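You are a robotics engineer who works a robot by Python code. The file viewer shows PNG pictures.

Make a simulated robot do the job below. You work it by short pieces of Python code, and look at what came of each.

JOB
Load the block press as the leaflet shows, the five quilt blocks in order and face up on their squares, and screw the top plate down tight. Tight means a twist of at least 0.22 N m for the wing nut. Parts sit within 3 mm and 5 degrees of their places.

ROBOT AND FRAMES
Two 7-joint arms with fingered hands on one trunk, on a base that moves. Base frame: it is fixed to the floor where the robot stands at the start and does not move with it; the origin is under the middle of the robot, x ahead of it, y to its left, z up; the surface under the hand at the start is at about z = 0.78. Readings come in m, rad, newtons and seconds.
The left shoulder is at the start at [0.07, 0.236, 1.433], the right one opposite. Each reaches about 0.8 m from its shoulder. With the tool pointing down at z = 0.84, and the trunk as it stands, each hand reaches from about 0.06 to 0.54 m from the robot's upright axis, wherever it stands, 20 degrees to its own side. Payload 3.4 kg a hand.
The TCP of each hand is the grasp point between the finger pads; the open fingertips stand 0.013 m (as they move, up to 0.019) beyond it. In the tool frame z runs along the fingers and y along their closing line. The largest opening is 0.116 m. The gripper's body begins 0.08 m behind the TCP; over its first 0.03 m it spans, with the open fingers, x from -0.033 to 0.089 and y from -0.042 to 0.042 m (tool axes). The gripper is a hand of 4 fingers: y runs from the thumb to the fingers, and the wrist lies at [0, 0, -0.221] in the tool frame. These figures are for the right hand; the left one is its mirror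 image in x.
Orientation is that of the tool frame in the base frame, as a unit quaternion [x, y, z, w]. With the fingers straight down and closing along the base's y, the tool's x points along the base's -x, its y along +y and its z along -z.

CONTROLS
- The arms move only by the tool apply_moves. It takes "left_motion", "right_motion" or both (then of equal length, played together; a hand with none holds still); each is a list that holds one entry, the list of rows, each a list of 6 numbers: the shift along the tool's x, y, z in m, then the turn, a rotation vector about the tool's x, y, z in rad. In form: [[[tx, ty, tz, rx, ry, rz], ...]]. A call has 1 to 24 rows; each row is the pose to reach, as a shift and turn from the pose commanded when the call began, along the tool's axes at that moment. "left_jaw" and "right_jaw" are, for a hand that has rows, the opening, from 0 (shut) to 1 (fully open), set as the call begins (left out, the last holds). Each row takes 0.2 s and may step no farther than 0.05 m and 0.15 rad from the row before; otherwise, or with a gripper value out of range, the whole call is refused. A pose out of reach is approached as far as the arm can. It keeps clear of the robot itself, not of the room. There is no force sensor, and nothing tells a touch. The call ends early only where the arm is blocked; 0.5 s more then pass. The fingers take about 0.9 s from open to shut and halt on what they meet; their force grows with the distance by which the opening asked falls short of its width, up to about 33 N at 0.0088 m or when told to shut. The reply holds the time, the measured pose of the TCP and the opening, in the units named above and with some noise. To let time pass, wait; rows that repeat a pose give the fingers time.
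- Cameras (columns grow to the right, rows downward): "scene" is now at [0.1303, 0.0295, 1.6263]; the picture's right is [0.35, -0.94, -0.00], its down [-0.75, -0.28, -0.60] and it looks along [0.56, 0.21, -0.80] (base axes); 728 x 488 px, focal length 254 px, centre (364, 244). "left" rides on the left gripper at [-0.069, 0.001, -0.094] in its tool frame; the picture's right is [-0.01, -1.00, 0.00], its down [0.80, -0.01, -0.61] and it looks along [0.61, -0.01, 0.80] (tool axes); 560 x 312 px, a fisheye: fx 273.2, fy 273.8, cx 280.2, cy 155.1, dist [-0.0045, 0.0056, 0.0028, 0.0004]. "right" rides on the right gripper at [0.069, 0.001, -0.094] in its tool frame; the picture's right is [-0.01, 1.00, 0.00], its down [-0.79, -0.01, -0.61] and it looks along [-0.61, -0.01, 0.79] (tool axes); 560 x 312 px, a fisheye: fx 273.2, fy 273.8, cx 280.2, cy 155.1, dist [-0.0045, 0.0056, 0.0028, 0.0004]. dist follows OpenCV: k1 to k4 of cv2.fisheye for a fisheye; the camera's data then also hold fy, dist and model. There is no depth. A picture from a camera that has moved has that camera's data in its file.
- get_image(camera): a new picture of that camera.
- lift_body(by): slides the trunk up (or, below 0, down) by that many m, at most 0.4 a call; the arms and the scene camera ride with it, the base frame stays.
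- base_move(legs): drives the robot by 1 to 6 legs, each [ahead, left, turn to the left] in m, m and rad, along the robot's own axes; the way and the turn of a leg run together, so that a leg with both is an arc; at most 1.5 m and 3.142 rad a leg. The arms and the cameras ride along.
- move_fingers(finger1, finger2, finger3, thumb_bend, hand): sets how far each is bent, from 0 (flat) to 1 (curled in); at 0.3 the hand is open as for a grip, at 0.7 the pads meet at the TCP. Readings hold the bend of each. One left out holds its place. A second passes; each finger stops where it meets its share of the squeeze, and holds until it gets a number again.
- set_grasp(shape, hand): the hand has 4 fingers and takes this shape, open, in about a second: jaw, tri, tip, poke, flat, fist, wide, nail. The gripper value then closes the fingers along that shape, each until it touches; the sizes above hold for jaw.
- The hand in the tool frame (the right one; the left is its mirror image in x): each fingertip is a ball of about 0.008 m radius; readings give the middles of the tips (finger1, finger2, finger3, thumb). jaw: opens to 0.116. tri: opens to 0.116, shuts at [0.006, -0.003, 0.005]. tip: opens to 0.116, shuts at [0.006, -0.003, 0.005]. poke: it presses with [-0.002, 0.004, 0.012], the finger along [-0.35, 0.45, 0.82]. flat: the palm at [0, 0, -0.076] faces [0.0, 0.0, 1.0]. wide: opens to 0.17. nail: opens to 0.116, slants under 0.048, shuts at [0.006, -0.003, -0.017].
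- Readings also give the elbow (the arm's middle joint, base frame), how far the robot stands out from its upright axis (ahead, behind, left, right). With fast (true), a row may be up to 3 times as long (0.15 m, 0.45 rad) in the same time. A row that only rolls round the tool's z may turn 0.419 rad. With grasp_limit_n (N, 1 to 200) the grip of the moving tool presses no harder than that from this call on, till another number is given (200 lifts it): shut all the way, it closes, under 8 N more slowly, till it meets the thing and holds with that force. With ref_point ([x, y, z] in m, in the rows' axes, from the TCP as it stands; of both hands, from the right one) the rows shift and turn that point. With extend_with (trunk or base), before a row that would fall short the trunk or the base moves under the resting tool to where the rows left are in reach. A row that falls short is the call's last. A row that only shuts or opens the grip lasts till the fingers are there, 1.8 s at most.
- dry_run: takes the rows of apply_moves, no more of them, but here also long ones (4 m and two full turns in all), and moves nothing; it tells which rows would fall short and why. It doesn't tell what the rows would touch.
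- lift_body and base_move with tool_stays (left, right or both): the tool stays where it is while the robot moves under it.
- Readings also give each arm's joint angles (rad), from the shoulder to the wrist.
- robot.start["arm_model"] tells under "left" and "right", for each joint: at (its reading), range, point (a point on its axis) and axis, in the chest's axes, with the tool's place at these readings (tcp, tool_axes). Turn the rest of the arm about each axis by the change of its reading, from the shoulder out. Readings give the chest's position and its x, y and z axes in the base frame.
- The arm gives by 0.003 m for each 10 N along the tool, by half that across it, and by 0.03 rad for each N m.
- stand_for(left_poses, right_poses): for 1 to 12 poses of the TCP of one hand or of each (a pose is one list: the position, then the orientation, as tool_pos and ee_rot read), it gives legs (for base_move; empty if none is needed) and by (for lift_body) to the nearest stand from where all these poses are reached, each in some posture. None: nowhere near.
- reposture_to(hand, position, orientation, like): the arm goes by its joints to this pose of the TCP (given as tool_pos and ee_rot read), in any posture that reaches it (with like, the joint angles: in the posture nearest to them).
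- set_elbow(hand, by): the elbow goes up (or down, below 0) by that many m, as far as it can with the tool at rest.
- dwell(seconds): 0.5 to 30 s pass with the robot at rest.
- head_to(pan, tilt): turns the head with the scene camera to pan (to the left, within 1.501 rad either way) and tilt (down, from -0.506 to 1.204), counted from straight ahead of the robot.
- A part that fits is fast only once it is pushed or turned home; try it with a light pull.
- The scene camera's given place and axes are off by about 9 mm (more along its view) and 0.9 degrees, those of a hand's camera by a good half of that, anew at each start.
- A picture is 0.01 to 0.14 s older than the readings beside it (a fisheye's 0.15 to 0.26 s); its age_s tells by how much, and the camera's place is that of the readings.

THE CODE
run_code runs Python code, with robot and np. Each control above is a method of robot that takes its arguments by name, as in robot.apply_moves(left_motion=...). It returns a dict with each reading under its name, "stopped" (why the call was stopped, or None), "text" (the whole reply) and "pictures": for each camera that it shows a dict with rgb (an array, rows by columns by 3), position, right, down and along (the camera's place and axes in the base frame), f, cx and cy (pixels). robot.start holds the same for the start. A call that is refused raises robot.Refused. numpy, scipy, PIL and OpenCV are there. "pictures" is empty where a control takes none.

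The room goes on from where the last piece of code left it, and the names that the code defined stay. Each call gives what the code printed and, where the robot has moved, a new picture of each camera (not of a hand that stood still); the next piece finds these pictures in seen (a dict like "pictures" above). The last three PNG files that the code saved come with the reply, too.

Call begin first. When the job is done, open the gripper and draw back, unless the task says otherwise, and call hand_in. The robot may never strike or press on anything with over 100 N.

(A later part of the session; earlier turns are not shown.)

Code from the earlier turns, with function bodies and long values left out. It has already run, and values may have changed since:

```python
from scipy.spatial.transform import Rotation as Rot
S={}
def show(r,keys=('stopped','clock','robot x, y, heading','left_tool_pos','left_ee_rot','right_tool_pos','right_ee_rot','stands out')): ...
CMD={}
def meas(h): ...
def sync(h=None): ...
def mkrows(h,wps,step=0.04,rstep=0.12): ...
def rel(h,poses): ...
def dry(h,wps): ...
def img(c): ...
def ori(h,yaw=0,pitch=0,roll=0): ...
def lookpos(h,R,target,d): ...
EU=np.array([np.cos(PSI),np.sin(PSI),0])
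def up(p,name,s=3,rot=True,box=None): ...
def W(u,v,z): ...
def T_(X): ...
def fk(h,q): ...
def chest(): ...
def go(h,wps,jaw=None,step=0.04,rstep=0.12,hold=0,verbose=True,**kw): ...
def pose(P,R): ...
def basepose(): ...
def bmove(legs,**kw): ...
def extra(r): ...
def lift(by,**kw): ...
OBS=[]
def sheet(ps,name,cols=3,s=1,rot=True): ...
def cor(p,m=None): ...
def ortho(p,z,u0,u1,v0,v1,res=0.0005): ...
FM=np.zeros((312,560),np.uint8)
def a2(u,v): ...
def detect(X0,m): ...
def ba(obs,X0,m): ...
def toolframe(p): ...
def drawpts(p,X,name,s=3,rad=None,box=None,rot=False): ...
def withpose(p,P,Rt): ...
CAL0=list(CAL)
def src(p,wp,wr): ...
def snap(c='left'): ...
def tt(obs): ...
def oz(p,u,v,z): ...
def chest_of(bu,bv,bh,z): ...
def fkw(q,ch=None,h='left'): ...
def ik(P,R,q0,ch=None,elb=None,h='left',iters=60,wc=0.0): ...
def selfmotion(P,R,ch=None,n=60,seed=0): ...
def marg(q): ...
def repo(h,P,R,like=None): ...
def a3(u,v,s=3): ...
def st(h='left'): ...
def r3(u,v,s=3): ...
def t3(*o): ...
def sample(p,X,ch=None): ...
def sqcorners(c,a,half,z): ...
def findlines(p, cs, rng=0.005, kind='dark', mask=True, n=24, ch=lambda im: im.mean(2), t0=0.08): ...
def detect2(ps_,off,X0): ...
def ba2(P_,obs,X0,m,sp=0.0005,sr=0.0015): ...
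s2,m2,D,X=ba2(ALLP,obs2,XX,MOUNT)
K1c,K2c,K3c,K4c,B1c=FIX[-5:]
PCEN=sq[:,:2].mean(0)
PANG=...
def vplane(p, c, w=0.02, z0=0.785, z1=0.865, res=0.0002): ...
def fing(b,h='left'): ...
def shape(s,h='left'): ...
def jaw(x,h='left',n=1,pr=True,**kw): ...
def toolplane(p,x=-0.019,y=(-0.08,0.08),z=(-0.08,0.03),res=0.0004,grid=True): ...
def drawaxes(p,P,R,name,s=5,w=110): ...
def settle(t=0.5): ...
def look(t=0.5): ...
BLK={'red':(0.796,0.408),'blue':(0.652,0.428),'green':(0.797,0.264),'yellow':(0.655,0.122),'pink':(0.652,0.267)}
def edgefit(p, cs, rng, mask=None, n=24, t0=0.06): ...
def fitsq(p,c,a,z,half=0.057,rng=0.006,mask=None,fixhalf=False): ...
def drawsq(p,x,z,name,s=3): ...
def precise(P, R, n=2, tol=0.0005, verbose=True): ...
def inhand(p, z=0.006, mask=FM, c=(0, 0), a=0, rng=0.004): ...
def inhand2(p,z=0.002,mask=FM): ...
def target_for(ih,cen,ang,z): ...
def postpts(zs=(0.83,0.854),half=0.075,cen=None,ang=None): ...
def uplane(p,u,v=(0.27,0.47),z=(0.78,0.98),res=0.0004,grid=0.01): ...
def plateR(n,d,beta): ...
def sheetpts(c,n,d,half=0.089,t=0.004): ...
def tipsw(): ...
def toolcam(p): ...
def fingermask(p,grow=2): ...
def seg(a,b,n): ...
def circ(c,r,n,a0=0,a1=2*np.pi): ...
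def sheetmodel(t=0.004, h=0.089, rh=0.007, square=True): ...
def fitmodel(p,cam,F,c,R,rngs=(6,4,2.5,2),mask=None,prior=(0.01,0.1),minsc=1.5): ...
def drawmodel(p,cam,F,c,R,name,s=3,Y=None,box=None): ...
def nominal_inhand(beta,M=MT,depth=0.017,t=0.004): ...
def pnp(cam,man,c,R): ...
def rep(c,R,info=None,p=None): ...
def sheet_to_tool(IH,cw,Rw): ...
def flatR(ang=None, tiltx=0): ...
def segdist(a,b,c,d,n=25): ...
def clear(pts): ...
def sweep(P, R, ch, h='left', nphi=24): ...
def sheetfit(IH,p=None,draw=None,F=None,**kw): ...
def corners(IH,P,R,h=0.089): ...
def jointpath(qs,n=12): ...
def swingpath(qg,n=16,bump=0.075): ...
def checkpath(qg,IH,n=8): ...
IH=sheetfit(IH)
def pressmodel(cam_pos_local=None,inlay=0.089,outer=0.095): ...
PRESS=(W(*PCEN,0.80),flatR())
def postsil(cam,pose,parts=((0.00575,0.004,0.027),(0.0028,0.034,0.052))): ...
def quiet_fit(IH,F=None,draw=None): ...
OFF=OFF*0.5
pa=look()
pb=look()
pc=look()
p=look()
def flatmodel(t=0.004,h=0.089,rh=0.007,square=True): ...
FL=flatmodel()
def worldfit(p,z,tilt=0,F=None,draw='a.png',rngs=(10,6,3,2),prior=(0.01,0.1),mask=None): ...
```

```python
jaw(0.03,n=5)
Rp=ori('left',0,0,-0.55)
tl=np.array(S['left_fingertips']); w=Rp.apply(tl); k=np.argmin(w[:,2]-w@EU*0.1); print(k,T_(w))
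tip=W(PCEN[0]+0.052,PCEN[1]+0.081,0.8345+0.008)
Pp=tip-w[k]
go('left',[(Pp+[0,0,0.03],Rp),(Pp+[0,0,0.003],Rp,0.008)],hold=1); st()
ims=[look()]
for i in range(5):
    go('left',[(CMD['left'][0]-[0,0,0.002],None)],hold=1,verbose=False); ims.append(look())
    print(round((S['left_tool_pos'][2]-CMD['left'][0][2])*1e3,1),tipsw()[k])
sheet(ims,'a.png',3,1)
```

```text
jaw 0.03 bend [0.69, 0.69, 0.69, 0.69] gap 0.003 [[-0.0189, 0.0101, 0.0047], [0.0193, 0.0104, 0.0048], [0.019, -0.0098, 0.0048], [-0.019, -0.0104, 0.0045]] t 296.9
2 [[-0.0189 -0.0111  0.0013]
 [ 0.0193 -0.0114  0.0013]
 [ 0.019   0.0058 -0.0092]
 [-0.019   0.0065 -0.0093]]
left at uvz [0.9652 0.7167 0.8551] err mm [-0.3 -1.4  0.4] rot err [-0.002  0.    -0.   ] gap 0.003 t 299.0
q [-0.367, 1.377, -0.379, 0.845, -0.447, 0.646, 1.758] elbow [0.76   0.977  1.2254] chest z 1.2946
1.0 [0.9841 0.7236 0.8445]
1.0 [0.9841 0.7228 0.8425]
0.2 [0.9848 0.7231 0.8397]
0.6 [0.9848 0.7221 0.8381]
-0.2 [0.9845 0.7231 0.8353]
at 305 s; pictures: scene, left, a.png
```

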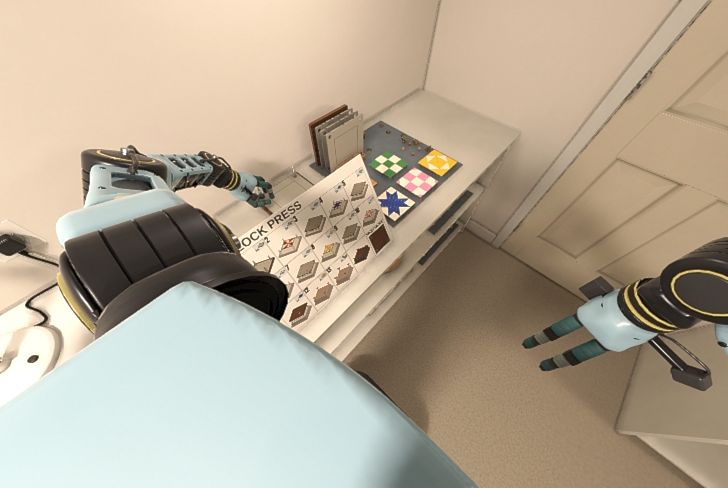

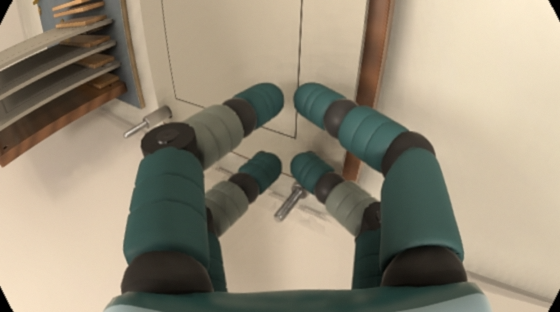

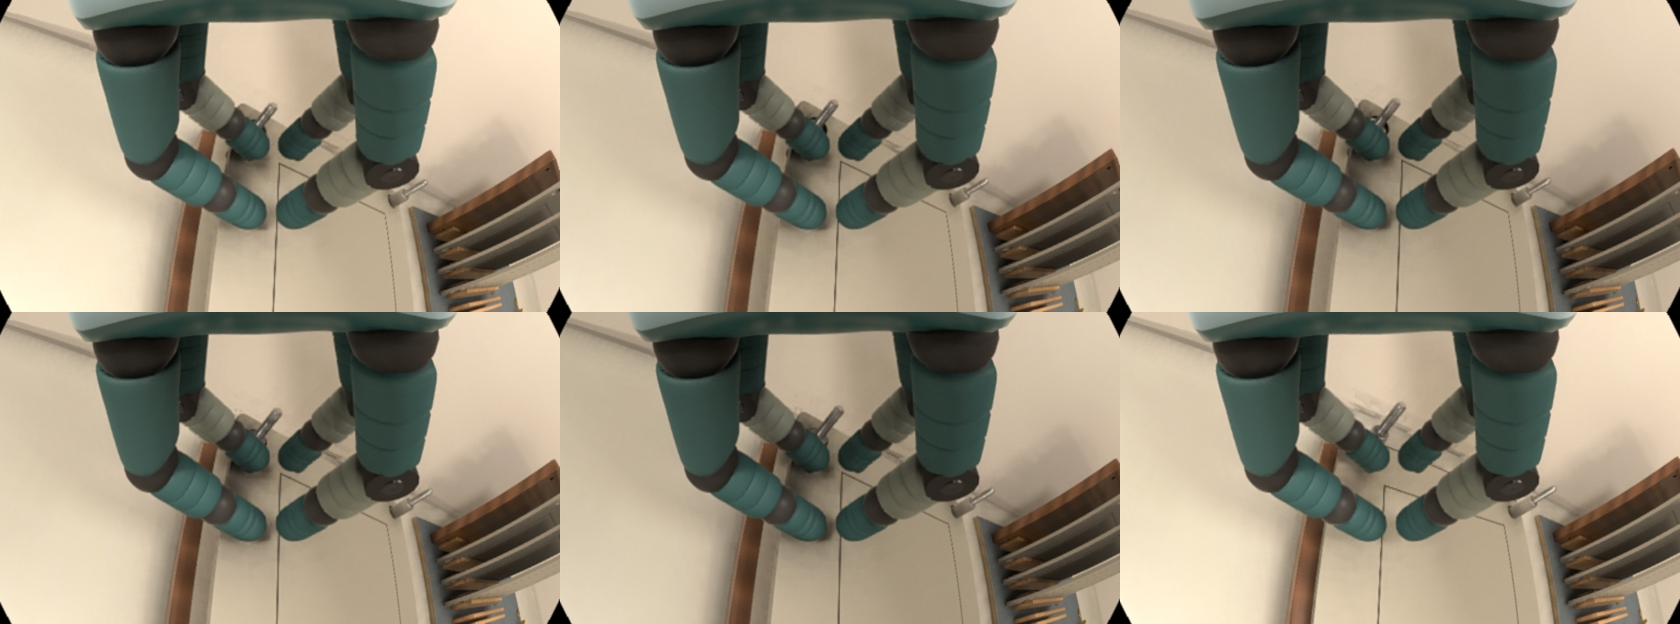

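```python
go('left',[(CMD['left'][0]+[0,0,0.04],None),(W(0.885,0.70,0.93),None)],hold=1); shape('jaw'); st()
p=look(); c,R=worldfit(p,0.8065,0)
```

```text
left at uvz [0.8845 0.6999 0.9312] err mm [-0.5 -0.1  1.2] rot err [-0.002 -0.002  0.   ] gap 0.003 t 307.0
jaw bend [0.31, 0.31, 0.31, 0.31] gap 0.1133 [[-0.0189, 0.0642, 0.0044], [0.0186, 0.0646, 0.005], [0.0183, -0.0637, 0.0041], [-0.0187, -0.0642, 0.0052]]
q [-0.286, 1.972, -0.92, 1.538, 0.651, 0.367, 1.208] elbow [0.7557 0.9369 1.3712] chest z 1.2944
top z 0.8078 off mm [0.5 1.5] yaw mrad -2.8 n [ 0.0052 -0.0006] med 0.19 corner z [0.8074 0.8074 0.8081 0.8082]
at 308 s; pictures: scene, left, a.png
```

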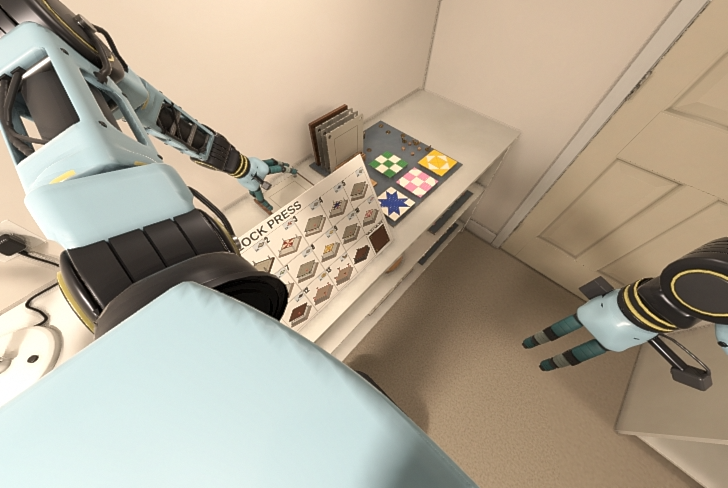

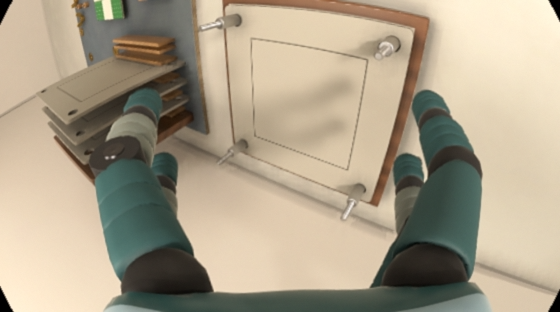

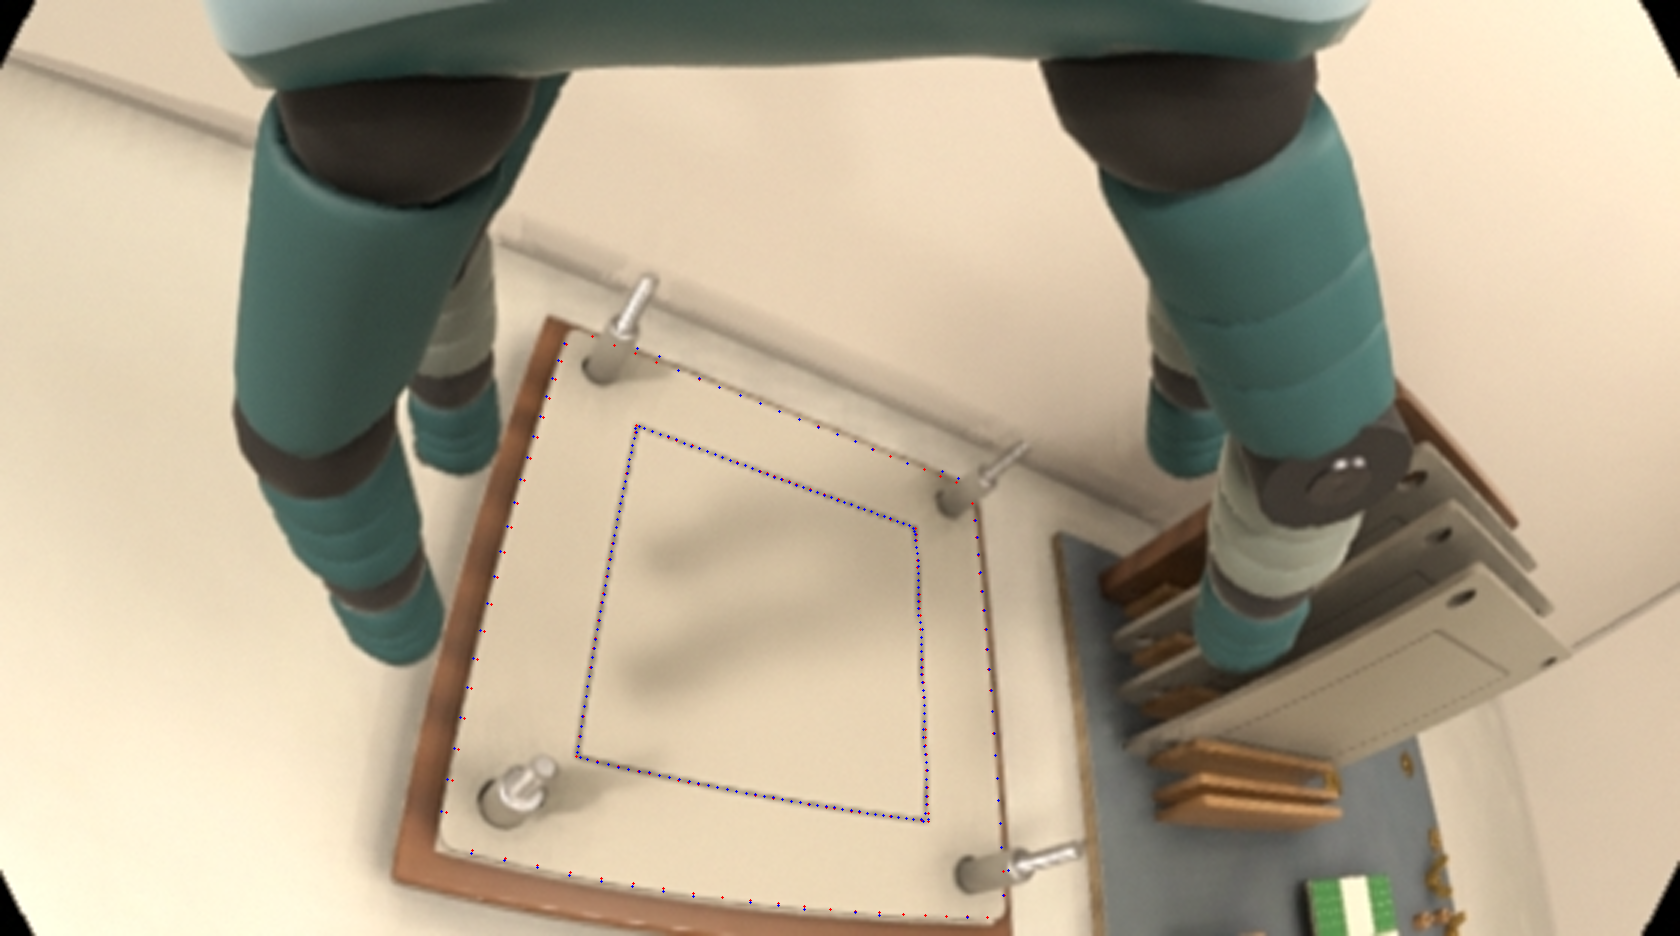

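```python
SH1=T_(c)
lift(0.10); st()
go('left',[(W(0.85,0.74,1.04),ori('left',0,0.1,-0.25)),(W(0.83,0.78,1.04),ori('left',0,0.1,0))],hold=1); st()
```

```text
chest [0.2613 1.0505 1.3927]
q [-0.293, 1.976, -0.918, 1.538, 0.66, 0.37, 1.201] elbow [0.7531 0.9364 1.47  ] chest z 1.3927
left at uvz [0.8297 0.7784 1.0411] err mm [-0.3 -1.6  1.1] rot err [0.    0.002 0.001] gap 0.1155 t 312.2
q [-0.796, 2.55, -0.792, 1.859, 0.59, 0.323, 1.677] elbow [0.6608 0.8125 1.5292] chest z 1.3922
at 312 s; pictures: scene, right, left
```

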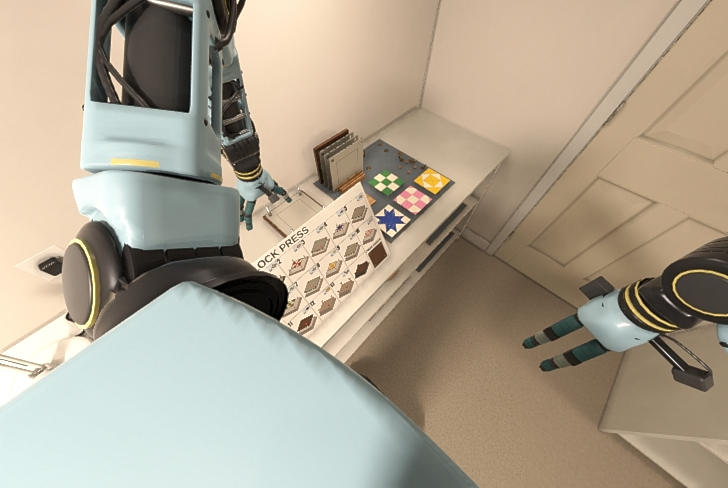

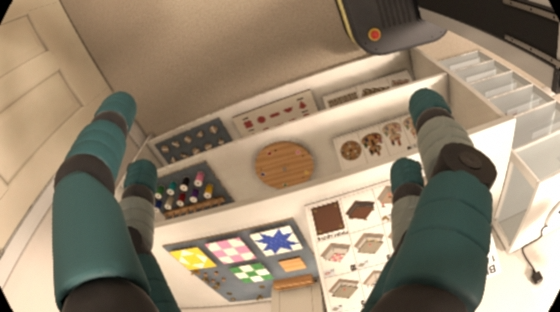

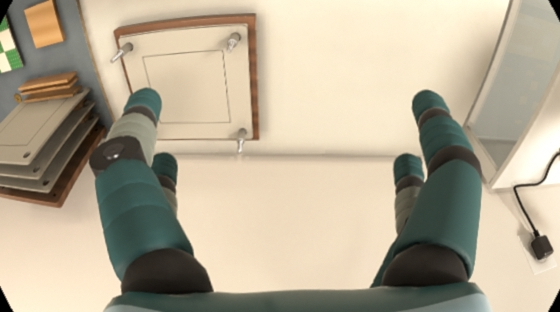

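```python
bmove([[0.49,0,0]]); print(T_(S['left_tool_pos']))
P=W(0.74,0.30,1.04); R=ori('left',0,0)
q,e,pts=ik(P,R,[0.6,1.7,-1.3,2.0,1.3,-0.9,0.1]); print(q,e,T_(pts[3]))
for Pp,Rp_,pts in jointpath([S['left_joint angles'],q],6): print(T_(Pp),T_(Rp_.apply([0,0,1])))
```

```text
base u,v,h [ 0.2543  0.5564 -1.585 ] t 315.5
[0.822  0.2789 1.0403]
[ 0.6139  2.0107 -1.3421  2.1099  1.5643 -0.8135  0.1663] 3.6435077822139154e-10 [0.7482 0.5222 1.47  ]
[0.8609 0.2666 1.0683] [ 0.2376 -0.1597 -0.9581]
[0.8851 0.2736 1.0835] [ 0.3433 -0.2115 -0.9151]
[0.8864 0.2902 1.0811] [ 0.381  -0.1844 -0.906 ]
[0.8607 0.3039 1.0653] [ 0.3306 -0.1225 -0.9358]
[0.8097 0.307  1.0473] [ 0.195  -0.0586 -0.979 ]
[0.74 0.3  1.04] [ 0. -0. -1.]
at 316 s; pictures: scene, right, left
```

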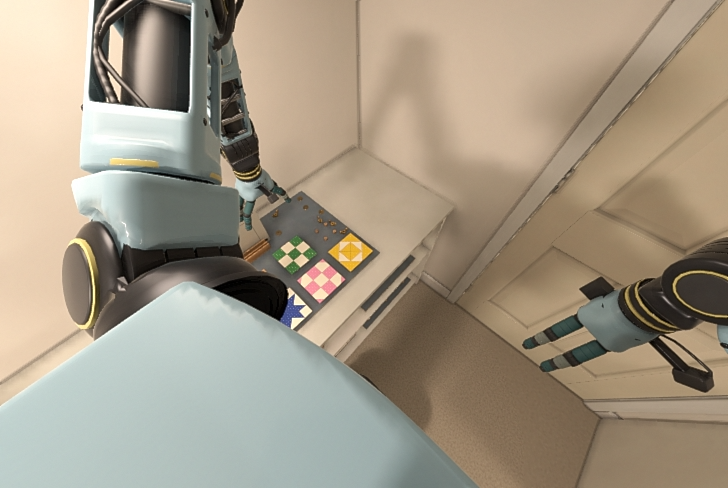

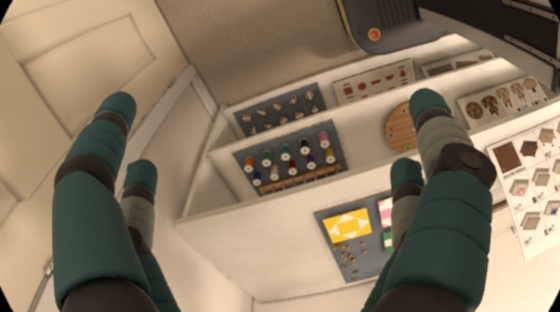

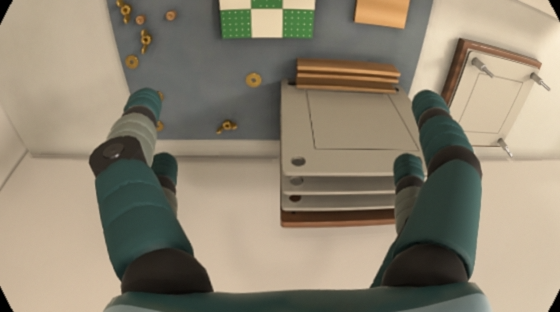

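```python
repo('left',P,R,q)
def clr():
    P_,R_,pts,_=fkw(S['left_joint angles']); return clear(pts)
def view_block(name,dv=0):
    c=BLK[name]
    go('left',[(W(c[0]-0.02,c[1]+dv,0.865),ori('left',0))],hold=1); st(); print('leaflet',clr())
    p=look(); x=fitsq(p,c,0,0.8,mask=FM,rng=0.008); x=fitsq(p,x[0][:2],x[0][2],0.8,mask=FM); print(x,S['left_finger_gap']); drawsq(p,x[0],0.8,'a.png'); return x[0]
shape('wide'); jaw(0.75,n=6)
go('left',[(W(0.66,0.36,0.95),None)])
xb=view_block('blue',-0.01)
```

```text
left at [0.7398 0.301  1.0398] q [0.564, 2.007, -1.306, 2.107, 1.574, -0.796, 0.169] elbow [0.7473 0.5193 1.4736] t 318.0
wide bend [0.0, 0.0, 0.0, 0.0] gap 0.1689 [[-0.0199, 0.0934, -0.0123], [0.0197, 0.0942, -0.0134], [0.019, -0.0924, -0.0123], [-0.0186, -0.0937, -0.0134]]
jaw 0.75 bend [0.25, 0.25, 0.24, 0.31] gap 0.129 [[-0.0191, 0.0709, 0.0002], [0.0197, 0.0711, 0.0015], [0.0191, -0.0718, 0.0001], [-0.0189, -0.0727, 0.0012]] t 321.1
left at uvz [0.6603 0.3604 0.951 ] err mm [0.3 0.4 1. ] rot err [-0.     0.002 -0.001] gap 0.129 t 323.3
left at uvz [0.6324 0.4181 0.8651] err mm [0.4 0.1 0.1] rot err [-0.     0.002 -0.001] gap 0.129 t 324.5
q [0.335, 1.545, -1.71, 2.07, 0.374, -0.553, 1.267] elbow [0.7587 0.472  1.3576] chest z 1.3924
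leaflet 0.141
(array([ 0.6525,  0.4221, -0.0153,  0.0571]), [24, 24, 24, 24], 0.13) 0.129
at 325 s; pictures: scene, left, a.png
```

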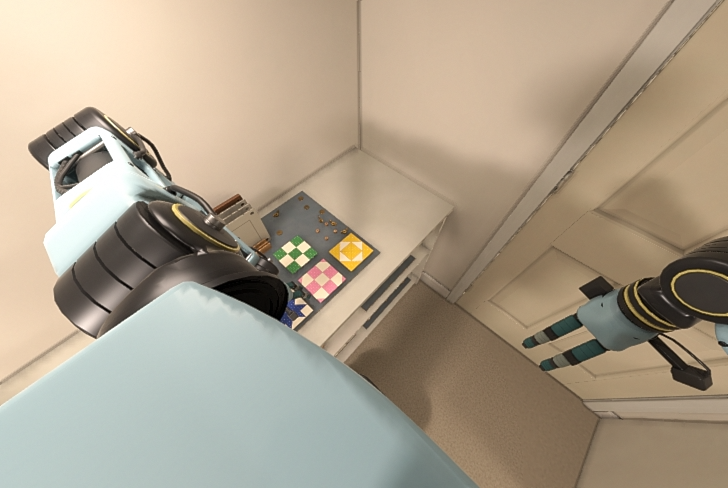

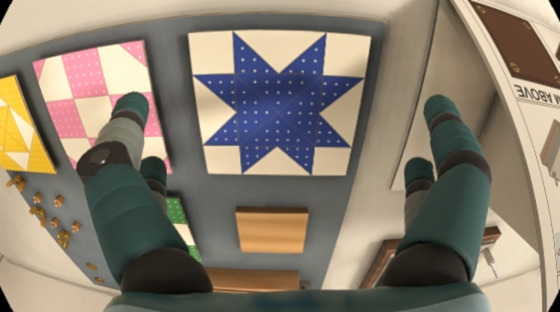

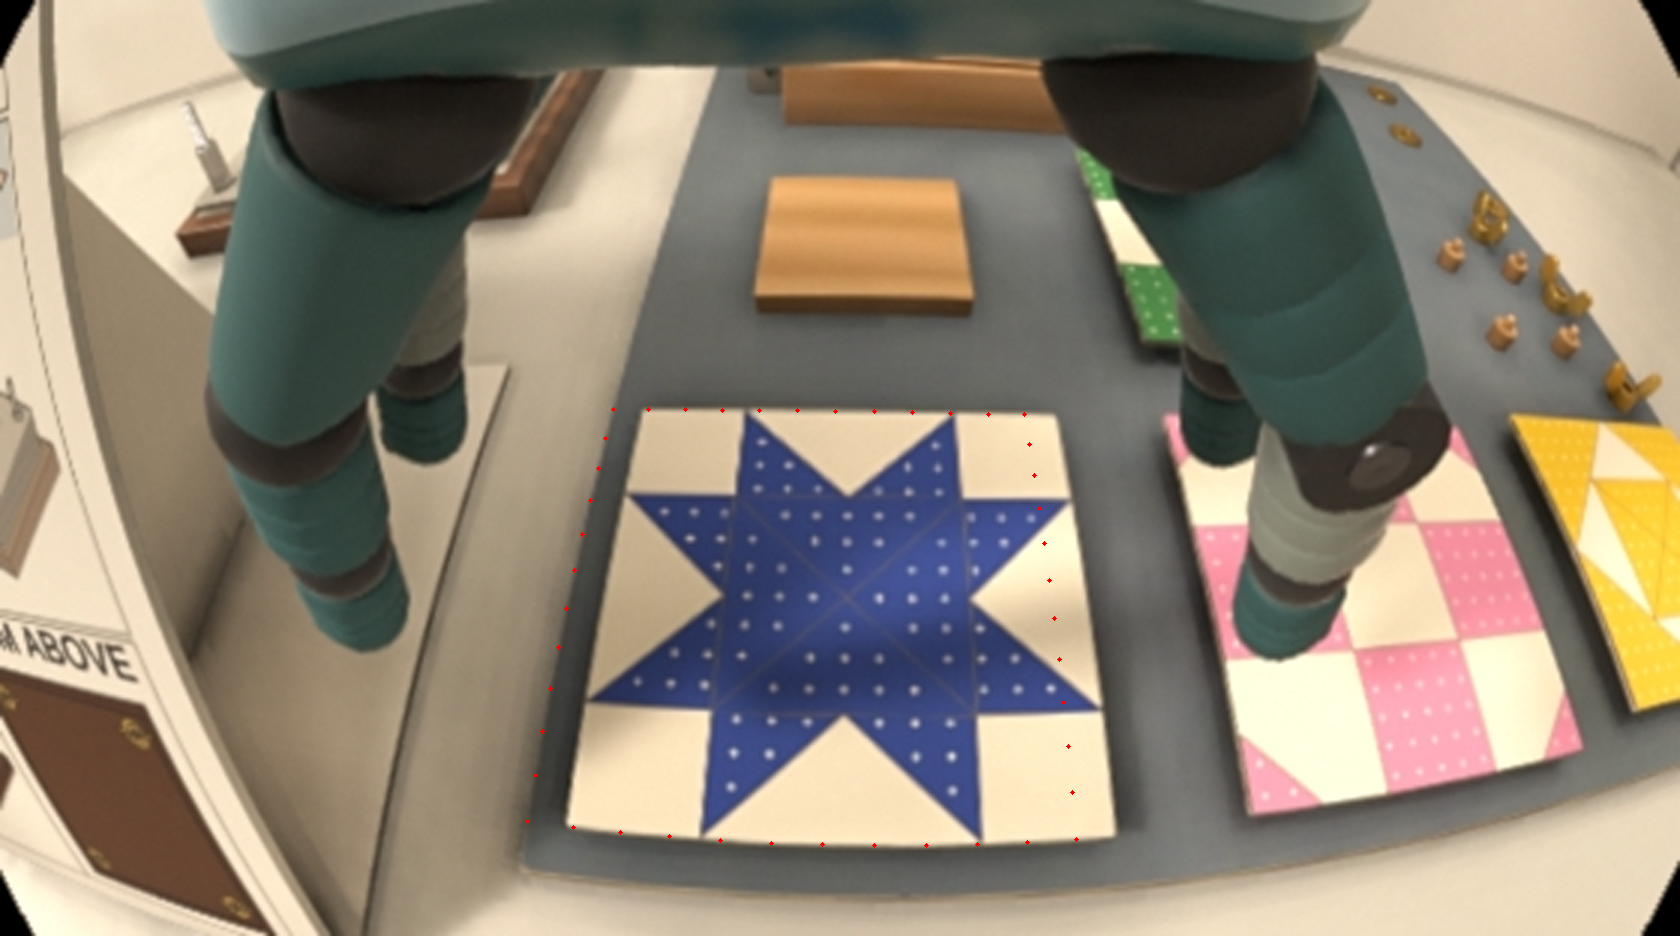

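```python
p=OBS[-1]; c=oz(p,*r3(847,598),0.8); print(c)
x=fitsq(p,c[:2],-0.015,0.8,mask=FM); print(x); xb=x[0].copy(); drawsq(p,xb,0.8,'a.png')
BLK['pink']=tuple(T_(X[4:6]).mean(0)[:2]-[0.019,0]); BLK['green']=tuple(T_(X[0:4]).mean(0)[:2]); BLK['yellow']=tuple(oz(B1c if False else CAL0[0],*r3(1097,897),0.8)[:2]); print(BLK)
```

```text
[0.6525 0.413  0.8   ]
(array([ 0.6524,  0.4133, -0.0167,  0.0571]), [24, 24, 24, 24], 0.1)
{'red': (0.796, 0.408), 'blue': (0.652, 0.428), 'green': (np.float64(0.7968486981946292), np.float64(0.26381946087536057)), 'yellow': (np.float64(0.6597840440857151), np.float64(0.12038489764551408)), 'pink': (np.float64(0.6516074904234935), np.float64(0.26673772981433796))}
at 325 s; pictures: a.png
```

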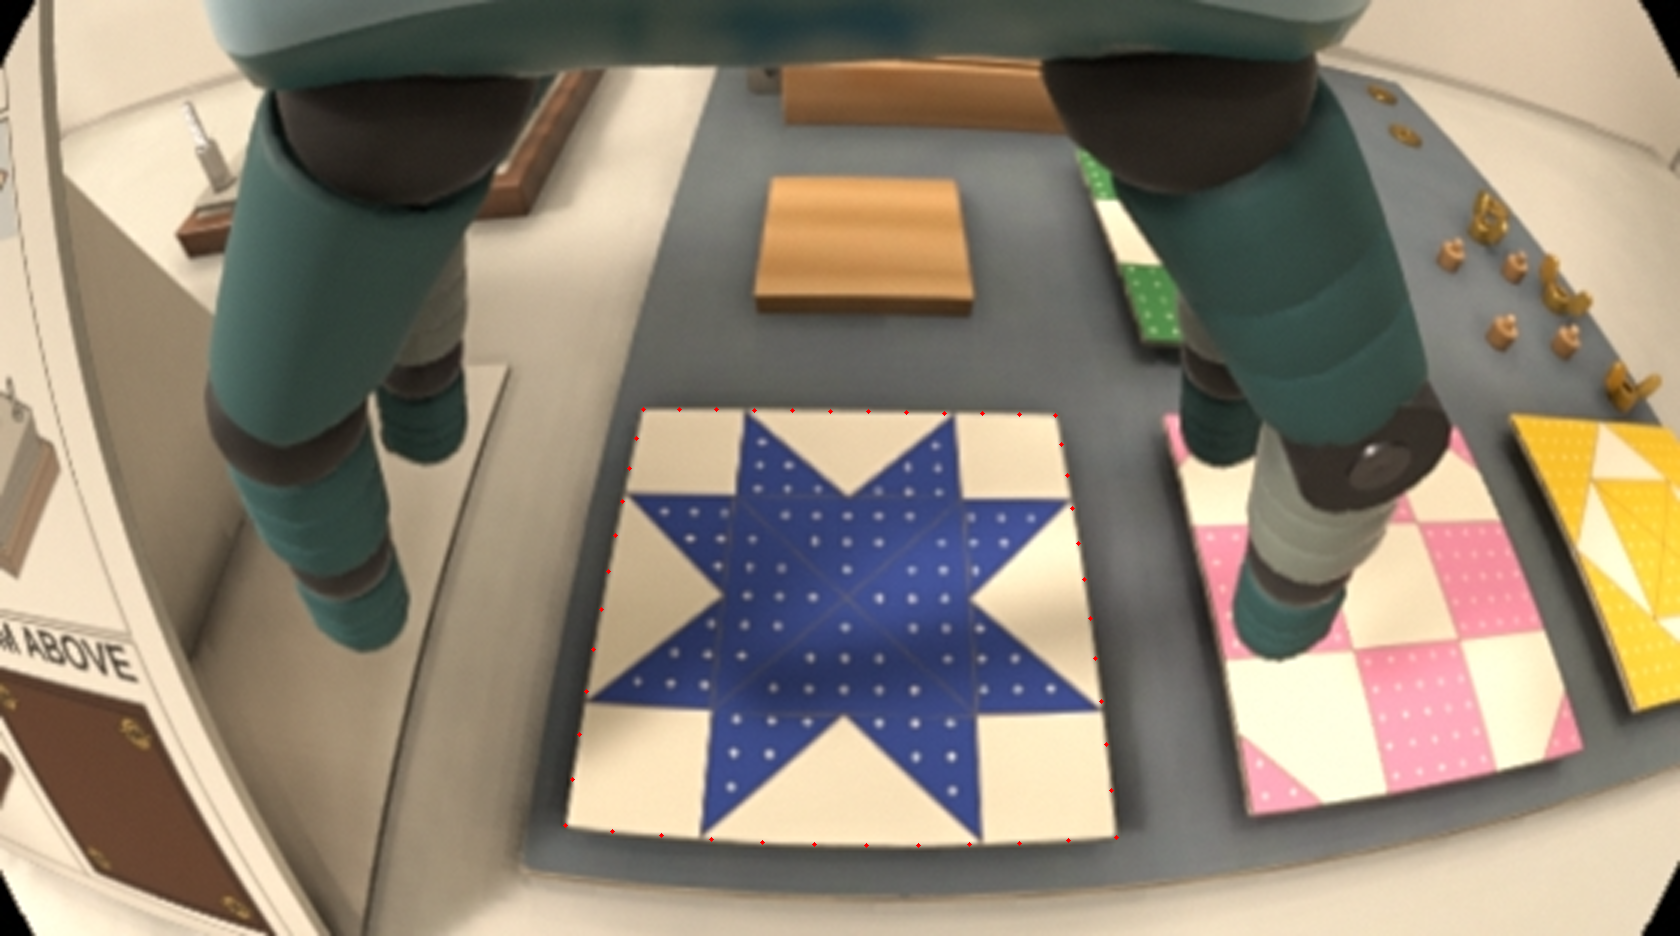

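```python
def pick_block(xb):
    R=ori('left',xb[2])
    go('left',[(W(xb[0],xb[1],0.83),R),(W(xb[0],xb[1],0.8025),R,0.007)],hold=1)
    precise(W(xb[0],xb[1],0.8000),R,n=1)
    p=look(); print('before',S['left_tool_pos'][2],inhand2(p,0))
    jaw(0.6,n=4,grasp_limit_n=3)
    p=look(); print('shut',S['left_finger_gap'],S['left_tool_pos'][2],inhand2(p,0))
    go('left',[(CMD['left'][0]+W(0,0,0.012),None)],step=0.004,hold=1)
    for i in range(2):
        p=look(1.5 if i else 0.5); ih,e=inhand2(p,0); print(S['clock'],S['left_finger_gap'],S['left_tool_pos'][2],ih,e)
    return ih
ih=pick_block(xb)
```

```text
left at uvz [0.6516 0.4138 0.8013] err mm [-0.7  0.5 -1.2] rot err [0.002 0.004 0.006] gap 0.129 t 326.7
precise err mm [ 1.4 -1.7  1.5] mrad [-1.9 -2.1 -4.3]
before 0.8015 (array([-0.0003,  0.0015,  0.0036,  0.0014]), 0.08)
jaw 0.6 bend [0.31, 0.32, 0.32, 0.33] gap 0.1097 [[-0.0191, 0.064, 0.004], [0.0186, 0.0634, 0.0047], [0.0193, -0.0631, 0.0046], [-0.0186, -0.0627, 0.004]] t 329.3
shut 0.1097 0.802 (array([0.0001, 0.0003, 0.015 , 0.0019]), 0.08)
left at uvz [0.653  0.4118 0.8133] err mm [ 0.  -1.2 -0.2] rot err [-0.001  0.001 -0.   ] gap 0.1094 t 330.9
331.4 0.1093 0.8135 [ 0.0001 -0.0001  0.0142  0.0021] 0.1
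332.9 0.1093 0.8135 [ 0.     -0.0001  0.0144  0.002 ] 0.08
at 333 s; pictures: scene, left
```

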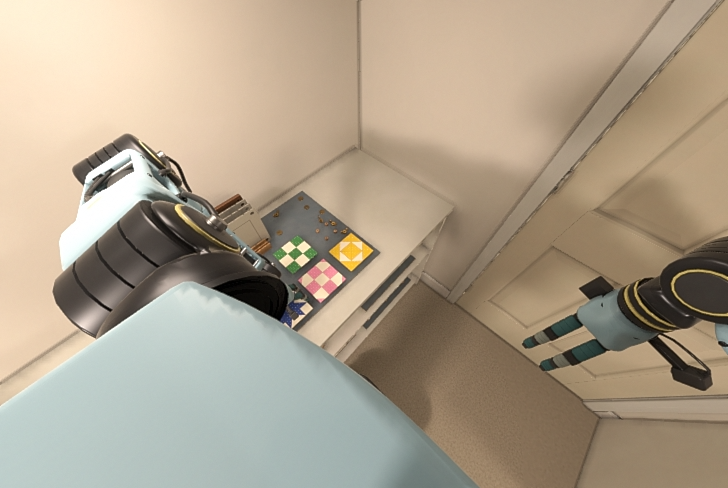

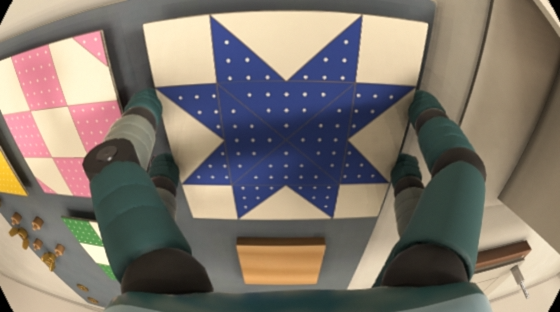

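```python
def grip_block_here():
    for i in range(3):
        p=look(); ih,e=inhand2(p,0); print('before',S['left_tool_pos'][2],ih,e)
        if abs(ih[3]+0.0002)<0.0006: break
        go('left',[(CMD['left'][0]+[0,0,-(ih[3]+0.0002)*0.8],None)],hold=1,verbose=False)
    jaw(0.6,n=4,grasp_limit_n=3)
    p=look(); print('shut',S['left_finger_gap'],S['left_tool_pos'][2],inhand2(p,0))
    go('left',[(CMD['left'][0]+W(0,0,0.012),None)],step=0.004,hold=1)
    for i in range(2):
        p=look(1.5 if i else 0.5); ih,e=inhand2(p,0); print(S['clock'],S['left_finger_gap'],S['left_tool_pos'][2],ih,e)
    return ih
def pick_block(xb):
    R=ori('left',xb[2])
    go('left',[(W(xb[0],xb[1],0.83),R),(W(xb[0],xb[1],0.8015),R,0.007)],hold=1)
    return grip_block_here()
go('left',[(CMD['left'][0]+W(0,0,-0.0115),None)],step=0.004,hold=1)
jaw(0.75,n=5)
ih=grip_block_here()
```

```text
left at uvz [0.6525 0.413  0.8032] err mm [-0.5 -0.   1.2] rot err [-0.001  0.001 -0.   ] gap 0.1093 t 333.9
jaw 0.75 bend [0.24, 0.24, 0.24, 0.31] gap 0.1298 [[-0.0182, 0.0721, 0.0014], [0.0196, 0.0722, 0.001], [0.0193, -0.0721, 0.0011], [-0.0184, -0.0724, 0.0014]] t 335.7
before 0.8013 [0.0001 0.0002 0.0149 0.0018] 0.09
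before 0.8011 [0.0003 0.0002 0.0162 0.0006] 0.09
before 0.8005 [0.0001 0.0004 0.0149 0.    ] 0.1
jaw 0.6 bend [0.31, 0.31, 0.31, 0.32] gap 0.1115 [[-0.0193, 0.0652, 0.0046], [0.0182, 0.0643, 0.0039], [0.0189, -0.0633, 0.0051], [-0.0192, -0.0644, 0.0058]] t 339.7
shut 0.1115 0.8012 (array([0.0001, 0.0002, 0.0095, 0.0008]), 0.09)
left at uvz [0.6521 0.4134 0.8111] err mm [-0.8  0.5 -0.6] rot err [-0.001  0.001 -0.   ] gap 0.1115 t 341.3
341.8 0.1115 0.8112 [0.     0.0003 0.0075 0.0009] 0.12
343.3 0.1115 0.8111 [0.     0.0003 0.0079 0.0008] 0.12
at 343 s; pictures: scene
```

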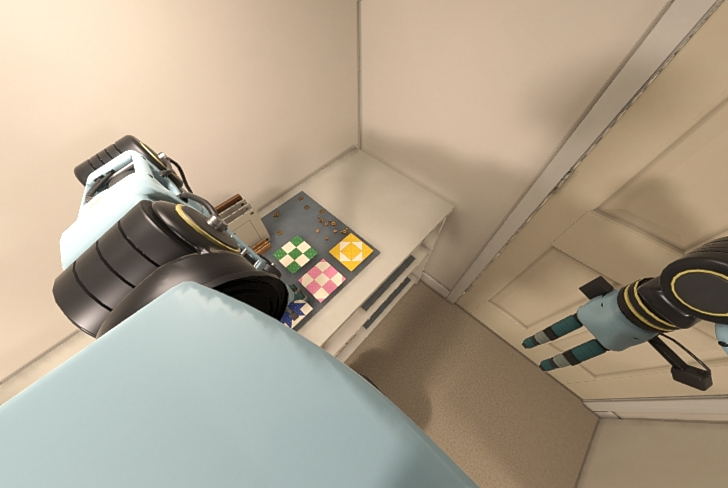

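```python
def carry_block(ih,cen,zs,first=()):
    P=T_(CMD['left'][0])
    go('left',[(W(P[0],P[1],0.845),None,0.012)]+list(first)+[(W(0.815,0.42,0.89),ori('left',0))],step=0.025,hold=1); st()
    lift(1.31-S['chest position'][2],tool_stays='left')
    bu,bv,bh=basepose()
    if bv<0.62:
        bmove([[bv-0.64,0.256-bu,0]],tool_stays='left')
    st(); p=look(); ih,e=inhand2(p,0); print(ih,e,S['left_finger_gap'])
    go('left',[(W(0.825,0.54,0.89),None),(W(0.90,0.62,0.89),None),target_for(ih,cen,PANG,0.885)],step=0.025,hold=1); st()
    p=look(); ih,e=inhand2(p,0); print(ih,e,S['left_finger_gap'])
    P,R=target_for(ih,cen,PANG,zs+0.0135)
    go('left',[(P+[0,0,0.012],R,0.015),(P+[0,0,0.003],R,0.005)],hold=1); st(); print('leaflet',clr())
    return ih
def align_block(ih,cen,zs):
    for i in range(3):
        p=look(); ih,e=inhand2(p,0); Pt,Rt=toolframe(p)
        a=np.arctan2(*T_(Rt[:,0])[1::-1]); cw=T_(Pt)[:2]+Rot.from_euler('z',a).apply([ih[0],ih[1],0])[:2]
        err=np.r_[cw-cen,Pt[2]-(zs+0.0135)]; print('block off mm',np.round(err*1e3,1),'yaw',round(a+ih[2]-PANG,4),ih,e)
        if np.abs(err[:2]).max()<0.0008 and abs(err[2])<0.001: break
        go('left',[(CMD['left'][0]-W(*(err*[0.6,0.6,0.8])),Rot.from_euler('z',-0.6*(a+ih[2]-PANG))*CMD['left'][1])],hold=1,verbose=False)
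    p=look()
    drawpts(p,np.r_[postpts(),[W(*c) for c in sqcorners(cen,PANG,0.0576,zs)]],'a.png',rot=True)
CEN=PCEN+[0.0002,0.0005]
ih=carry_block(ih,CEN,0.807)
align_block(ih,CEN,0.807)
```

```text
left at uvz [0.8156 0.4198 0.8904] err mm [ 0.6 -0.2  0.4] rot err [-0.     0.002 -0.003] gap 0.1111 t 346.0
q [0.34, 1.733, -1.689, 1.649, 1.902, -0.234, -0.347] elbow [0.7608 0.4845 1.4052] chest z 1.3928
chest [0.2537 0.5565 1.3122]
NOTE stopped in leg 1: the robot was blocked (the scanner: something stands in the base's way); the commanded pose is now the measured one ["stopped in leg 1: the robot was blocked (the scanner: something stands in the base's way); the commanded pose is now the measured one"]
base u,v,h [ 0.2589  0.6177 -1.587 ] t 352.2
q [0.351, 1.927, -1.438, 1.824, 1.806, -0.489, -0.201] elbow [0.7603 0.5606 1.3758] chest z 1.3116
[0.0002 0.0005 0.0076 0.0017] 0.09 0.1111
left at uvz [0.9323 0.6446 0.8871] err mm [-0.2  1.7  2.1] rot err [0.004 0.    0.002] gap 0.111 t 355.8
q [1.208, 2.145, -2.384, 1.299, 2.349, -0.642, -1.339] elbow [0.7324 0.6755 1.3415] chest z 1.3118
[0.0004 0.0003 0.0087 0.0024] 0.09 0.111
left at uvz [0.9336 0.6443 0.8247] err mm [1.2 1.1 1.2] rot err [-0.002 -0.004  0.001] gap 0.111 t 358.0
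q [1.785, 2.253, -2.58, 1.077, 1.911, -0.771, -1.246] elbow [0.7164 0.6932 1.2563] chest z 1.314
leaflet 0.164
block off mm [0.9 0.8 3.5] yaw 0.0004 [0.0004 0.0003 0.0081 0.0028] 0.12
block off mm [ 0.9 -1.1  0.8] yaw 0.0008 [0.0004 0.0003 0.0086 0.0026] 0.1
block off mm [ 0.8 -0.6  0.5] yaw -0.0003 [0.0004 0.0003 0.0081 0.0027] 0.08
at 361 s; pictures: scene, right, left, a.png
```

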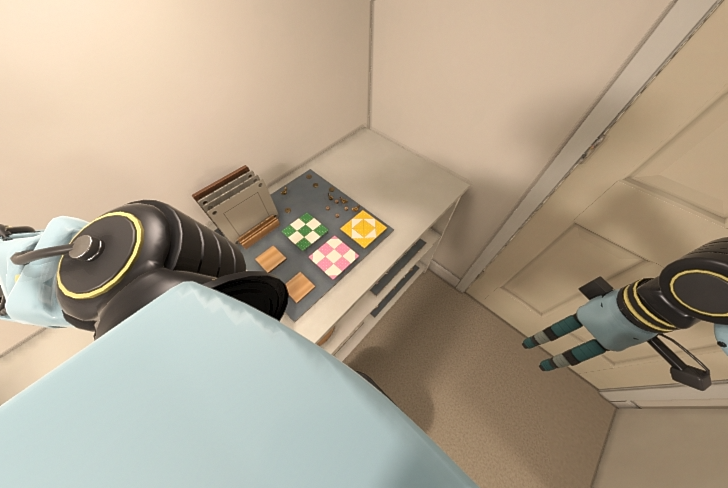

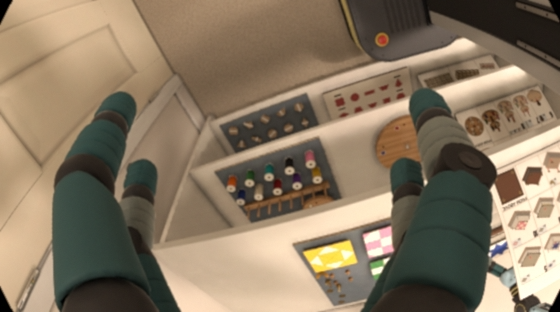

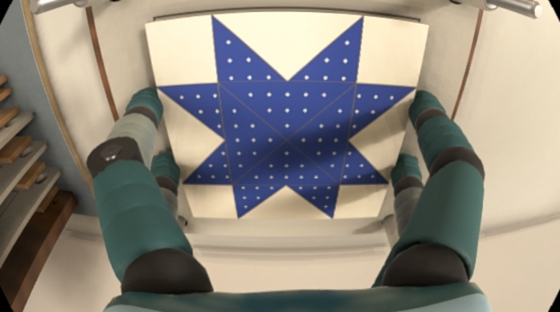

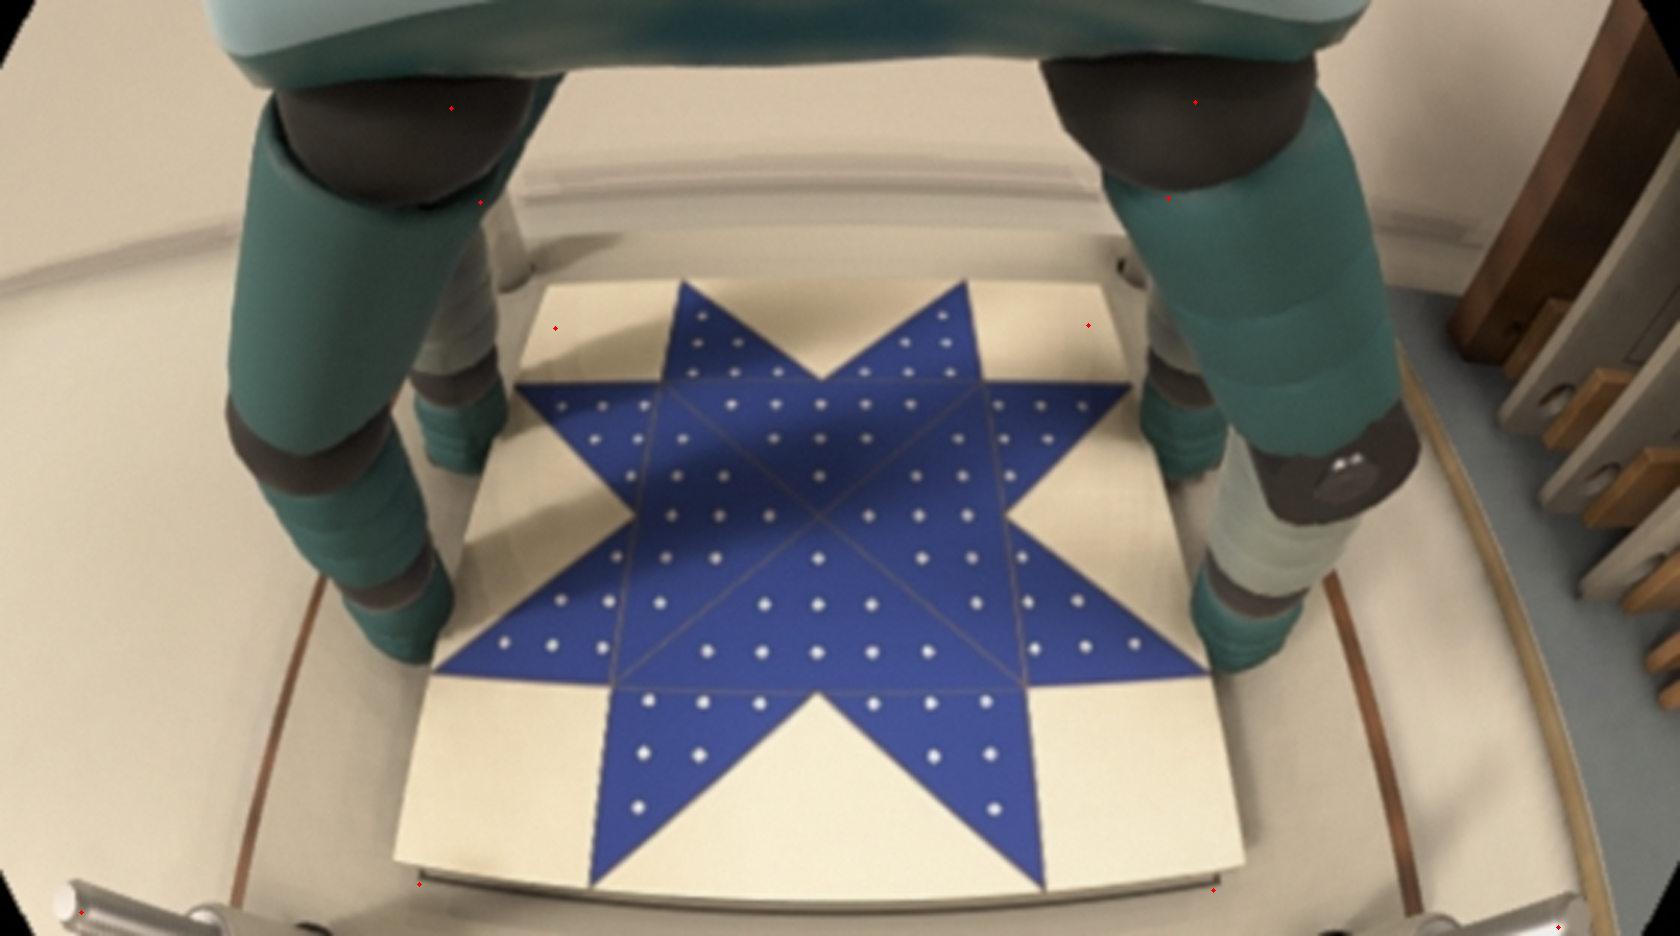

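```python
def release_block(zs):
    go('left',[(CMD['left'][0]+[0,0,-0.001],None)],hold=1,verbose=False)
    jaw(0.72,n=4)
    go('left',[(CMD['left'][0]+[0,0,0.02],None,0.01),(W(0.895,0.643,zs+0.08),None)],jaw=0.8,hold=1)
    p=look(); x=fitsq(p,PCEN,PANG,zs+0.0025,mask=FM,rng=0.004); print(x,'off mm',(x[0][:2]-PCEN)*1e3,'yaw',x[0][2]-PANG)
    # the press in the same picture
    F=postsil(cor(p),PRESS,parts=((0.00575,zs-0.8+0.004,0.027),(0.0028,0.034,0.052)) if zs<0.818 else ((0.0028,0.034,0.052),))+pressmodel(inlay=0.0995,outer=0.0995)[:4]
    c,R,info=fitmodel(p,cor(p),F,*PRESS,rngs=(3,2,2),mask=FM,prior=(0.001,0.003)); print('press seen off mm',np.round(T_(c-PRESS[0])*1e3,1),info['med'])
    drawsq(p,x[0],zs+0.0025,'a.png'); return x[0]
xB=release_block(0.807)
```

```text
jaw 0.72 bend [0.27, 0.27, 0.27, 0.31] gap 0.1226 [[-0.0185, 0.0694, 0.0029], [0.0195, 0.0688, 0.0024], [0.0184, -0.0688, 0.0033], [-0.0184, -0.0688, 0.0035]] t 363.6
left at uvz [0.8969 0.6428 0.886 ] err mm [ 1.9 -0.2 -1. ] rot err [-0.002 -0.002  0.002] gap 0.1346 t 365.3
(array([ 0.9337,  0.6429, -0.0057,  0.0569]), [24, 24, 24, 24], 0.11) off mm [ 1.1911 -0.0208] yaw -0.0005956808362194066
press seen off mm [ 0.9 -0.5 -0.2] 0.29
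at 366 s; pictures: scene, left, a.png
```

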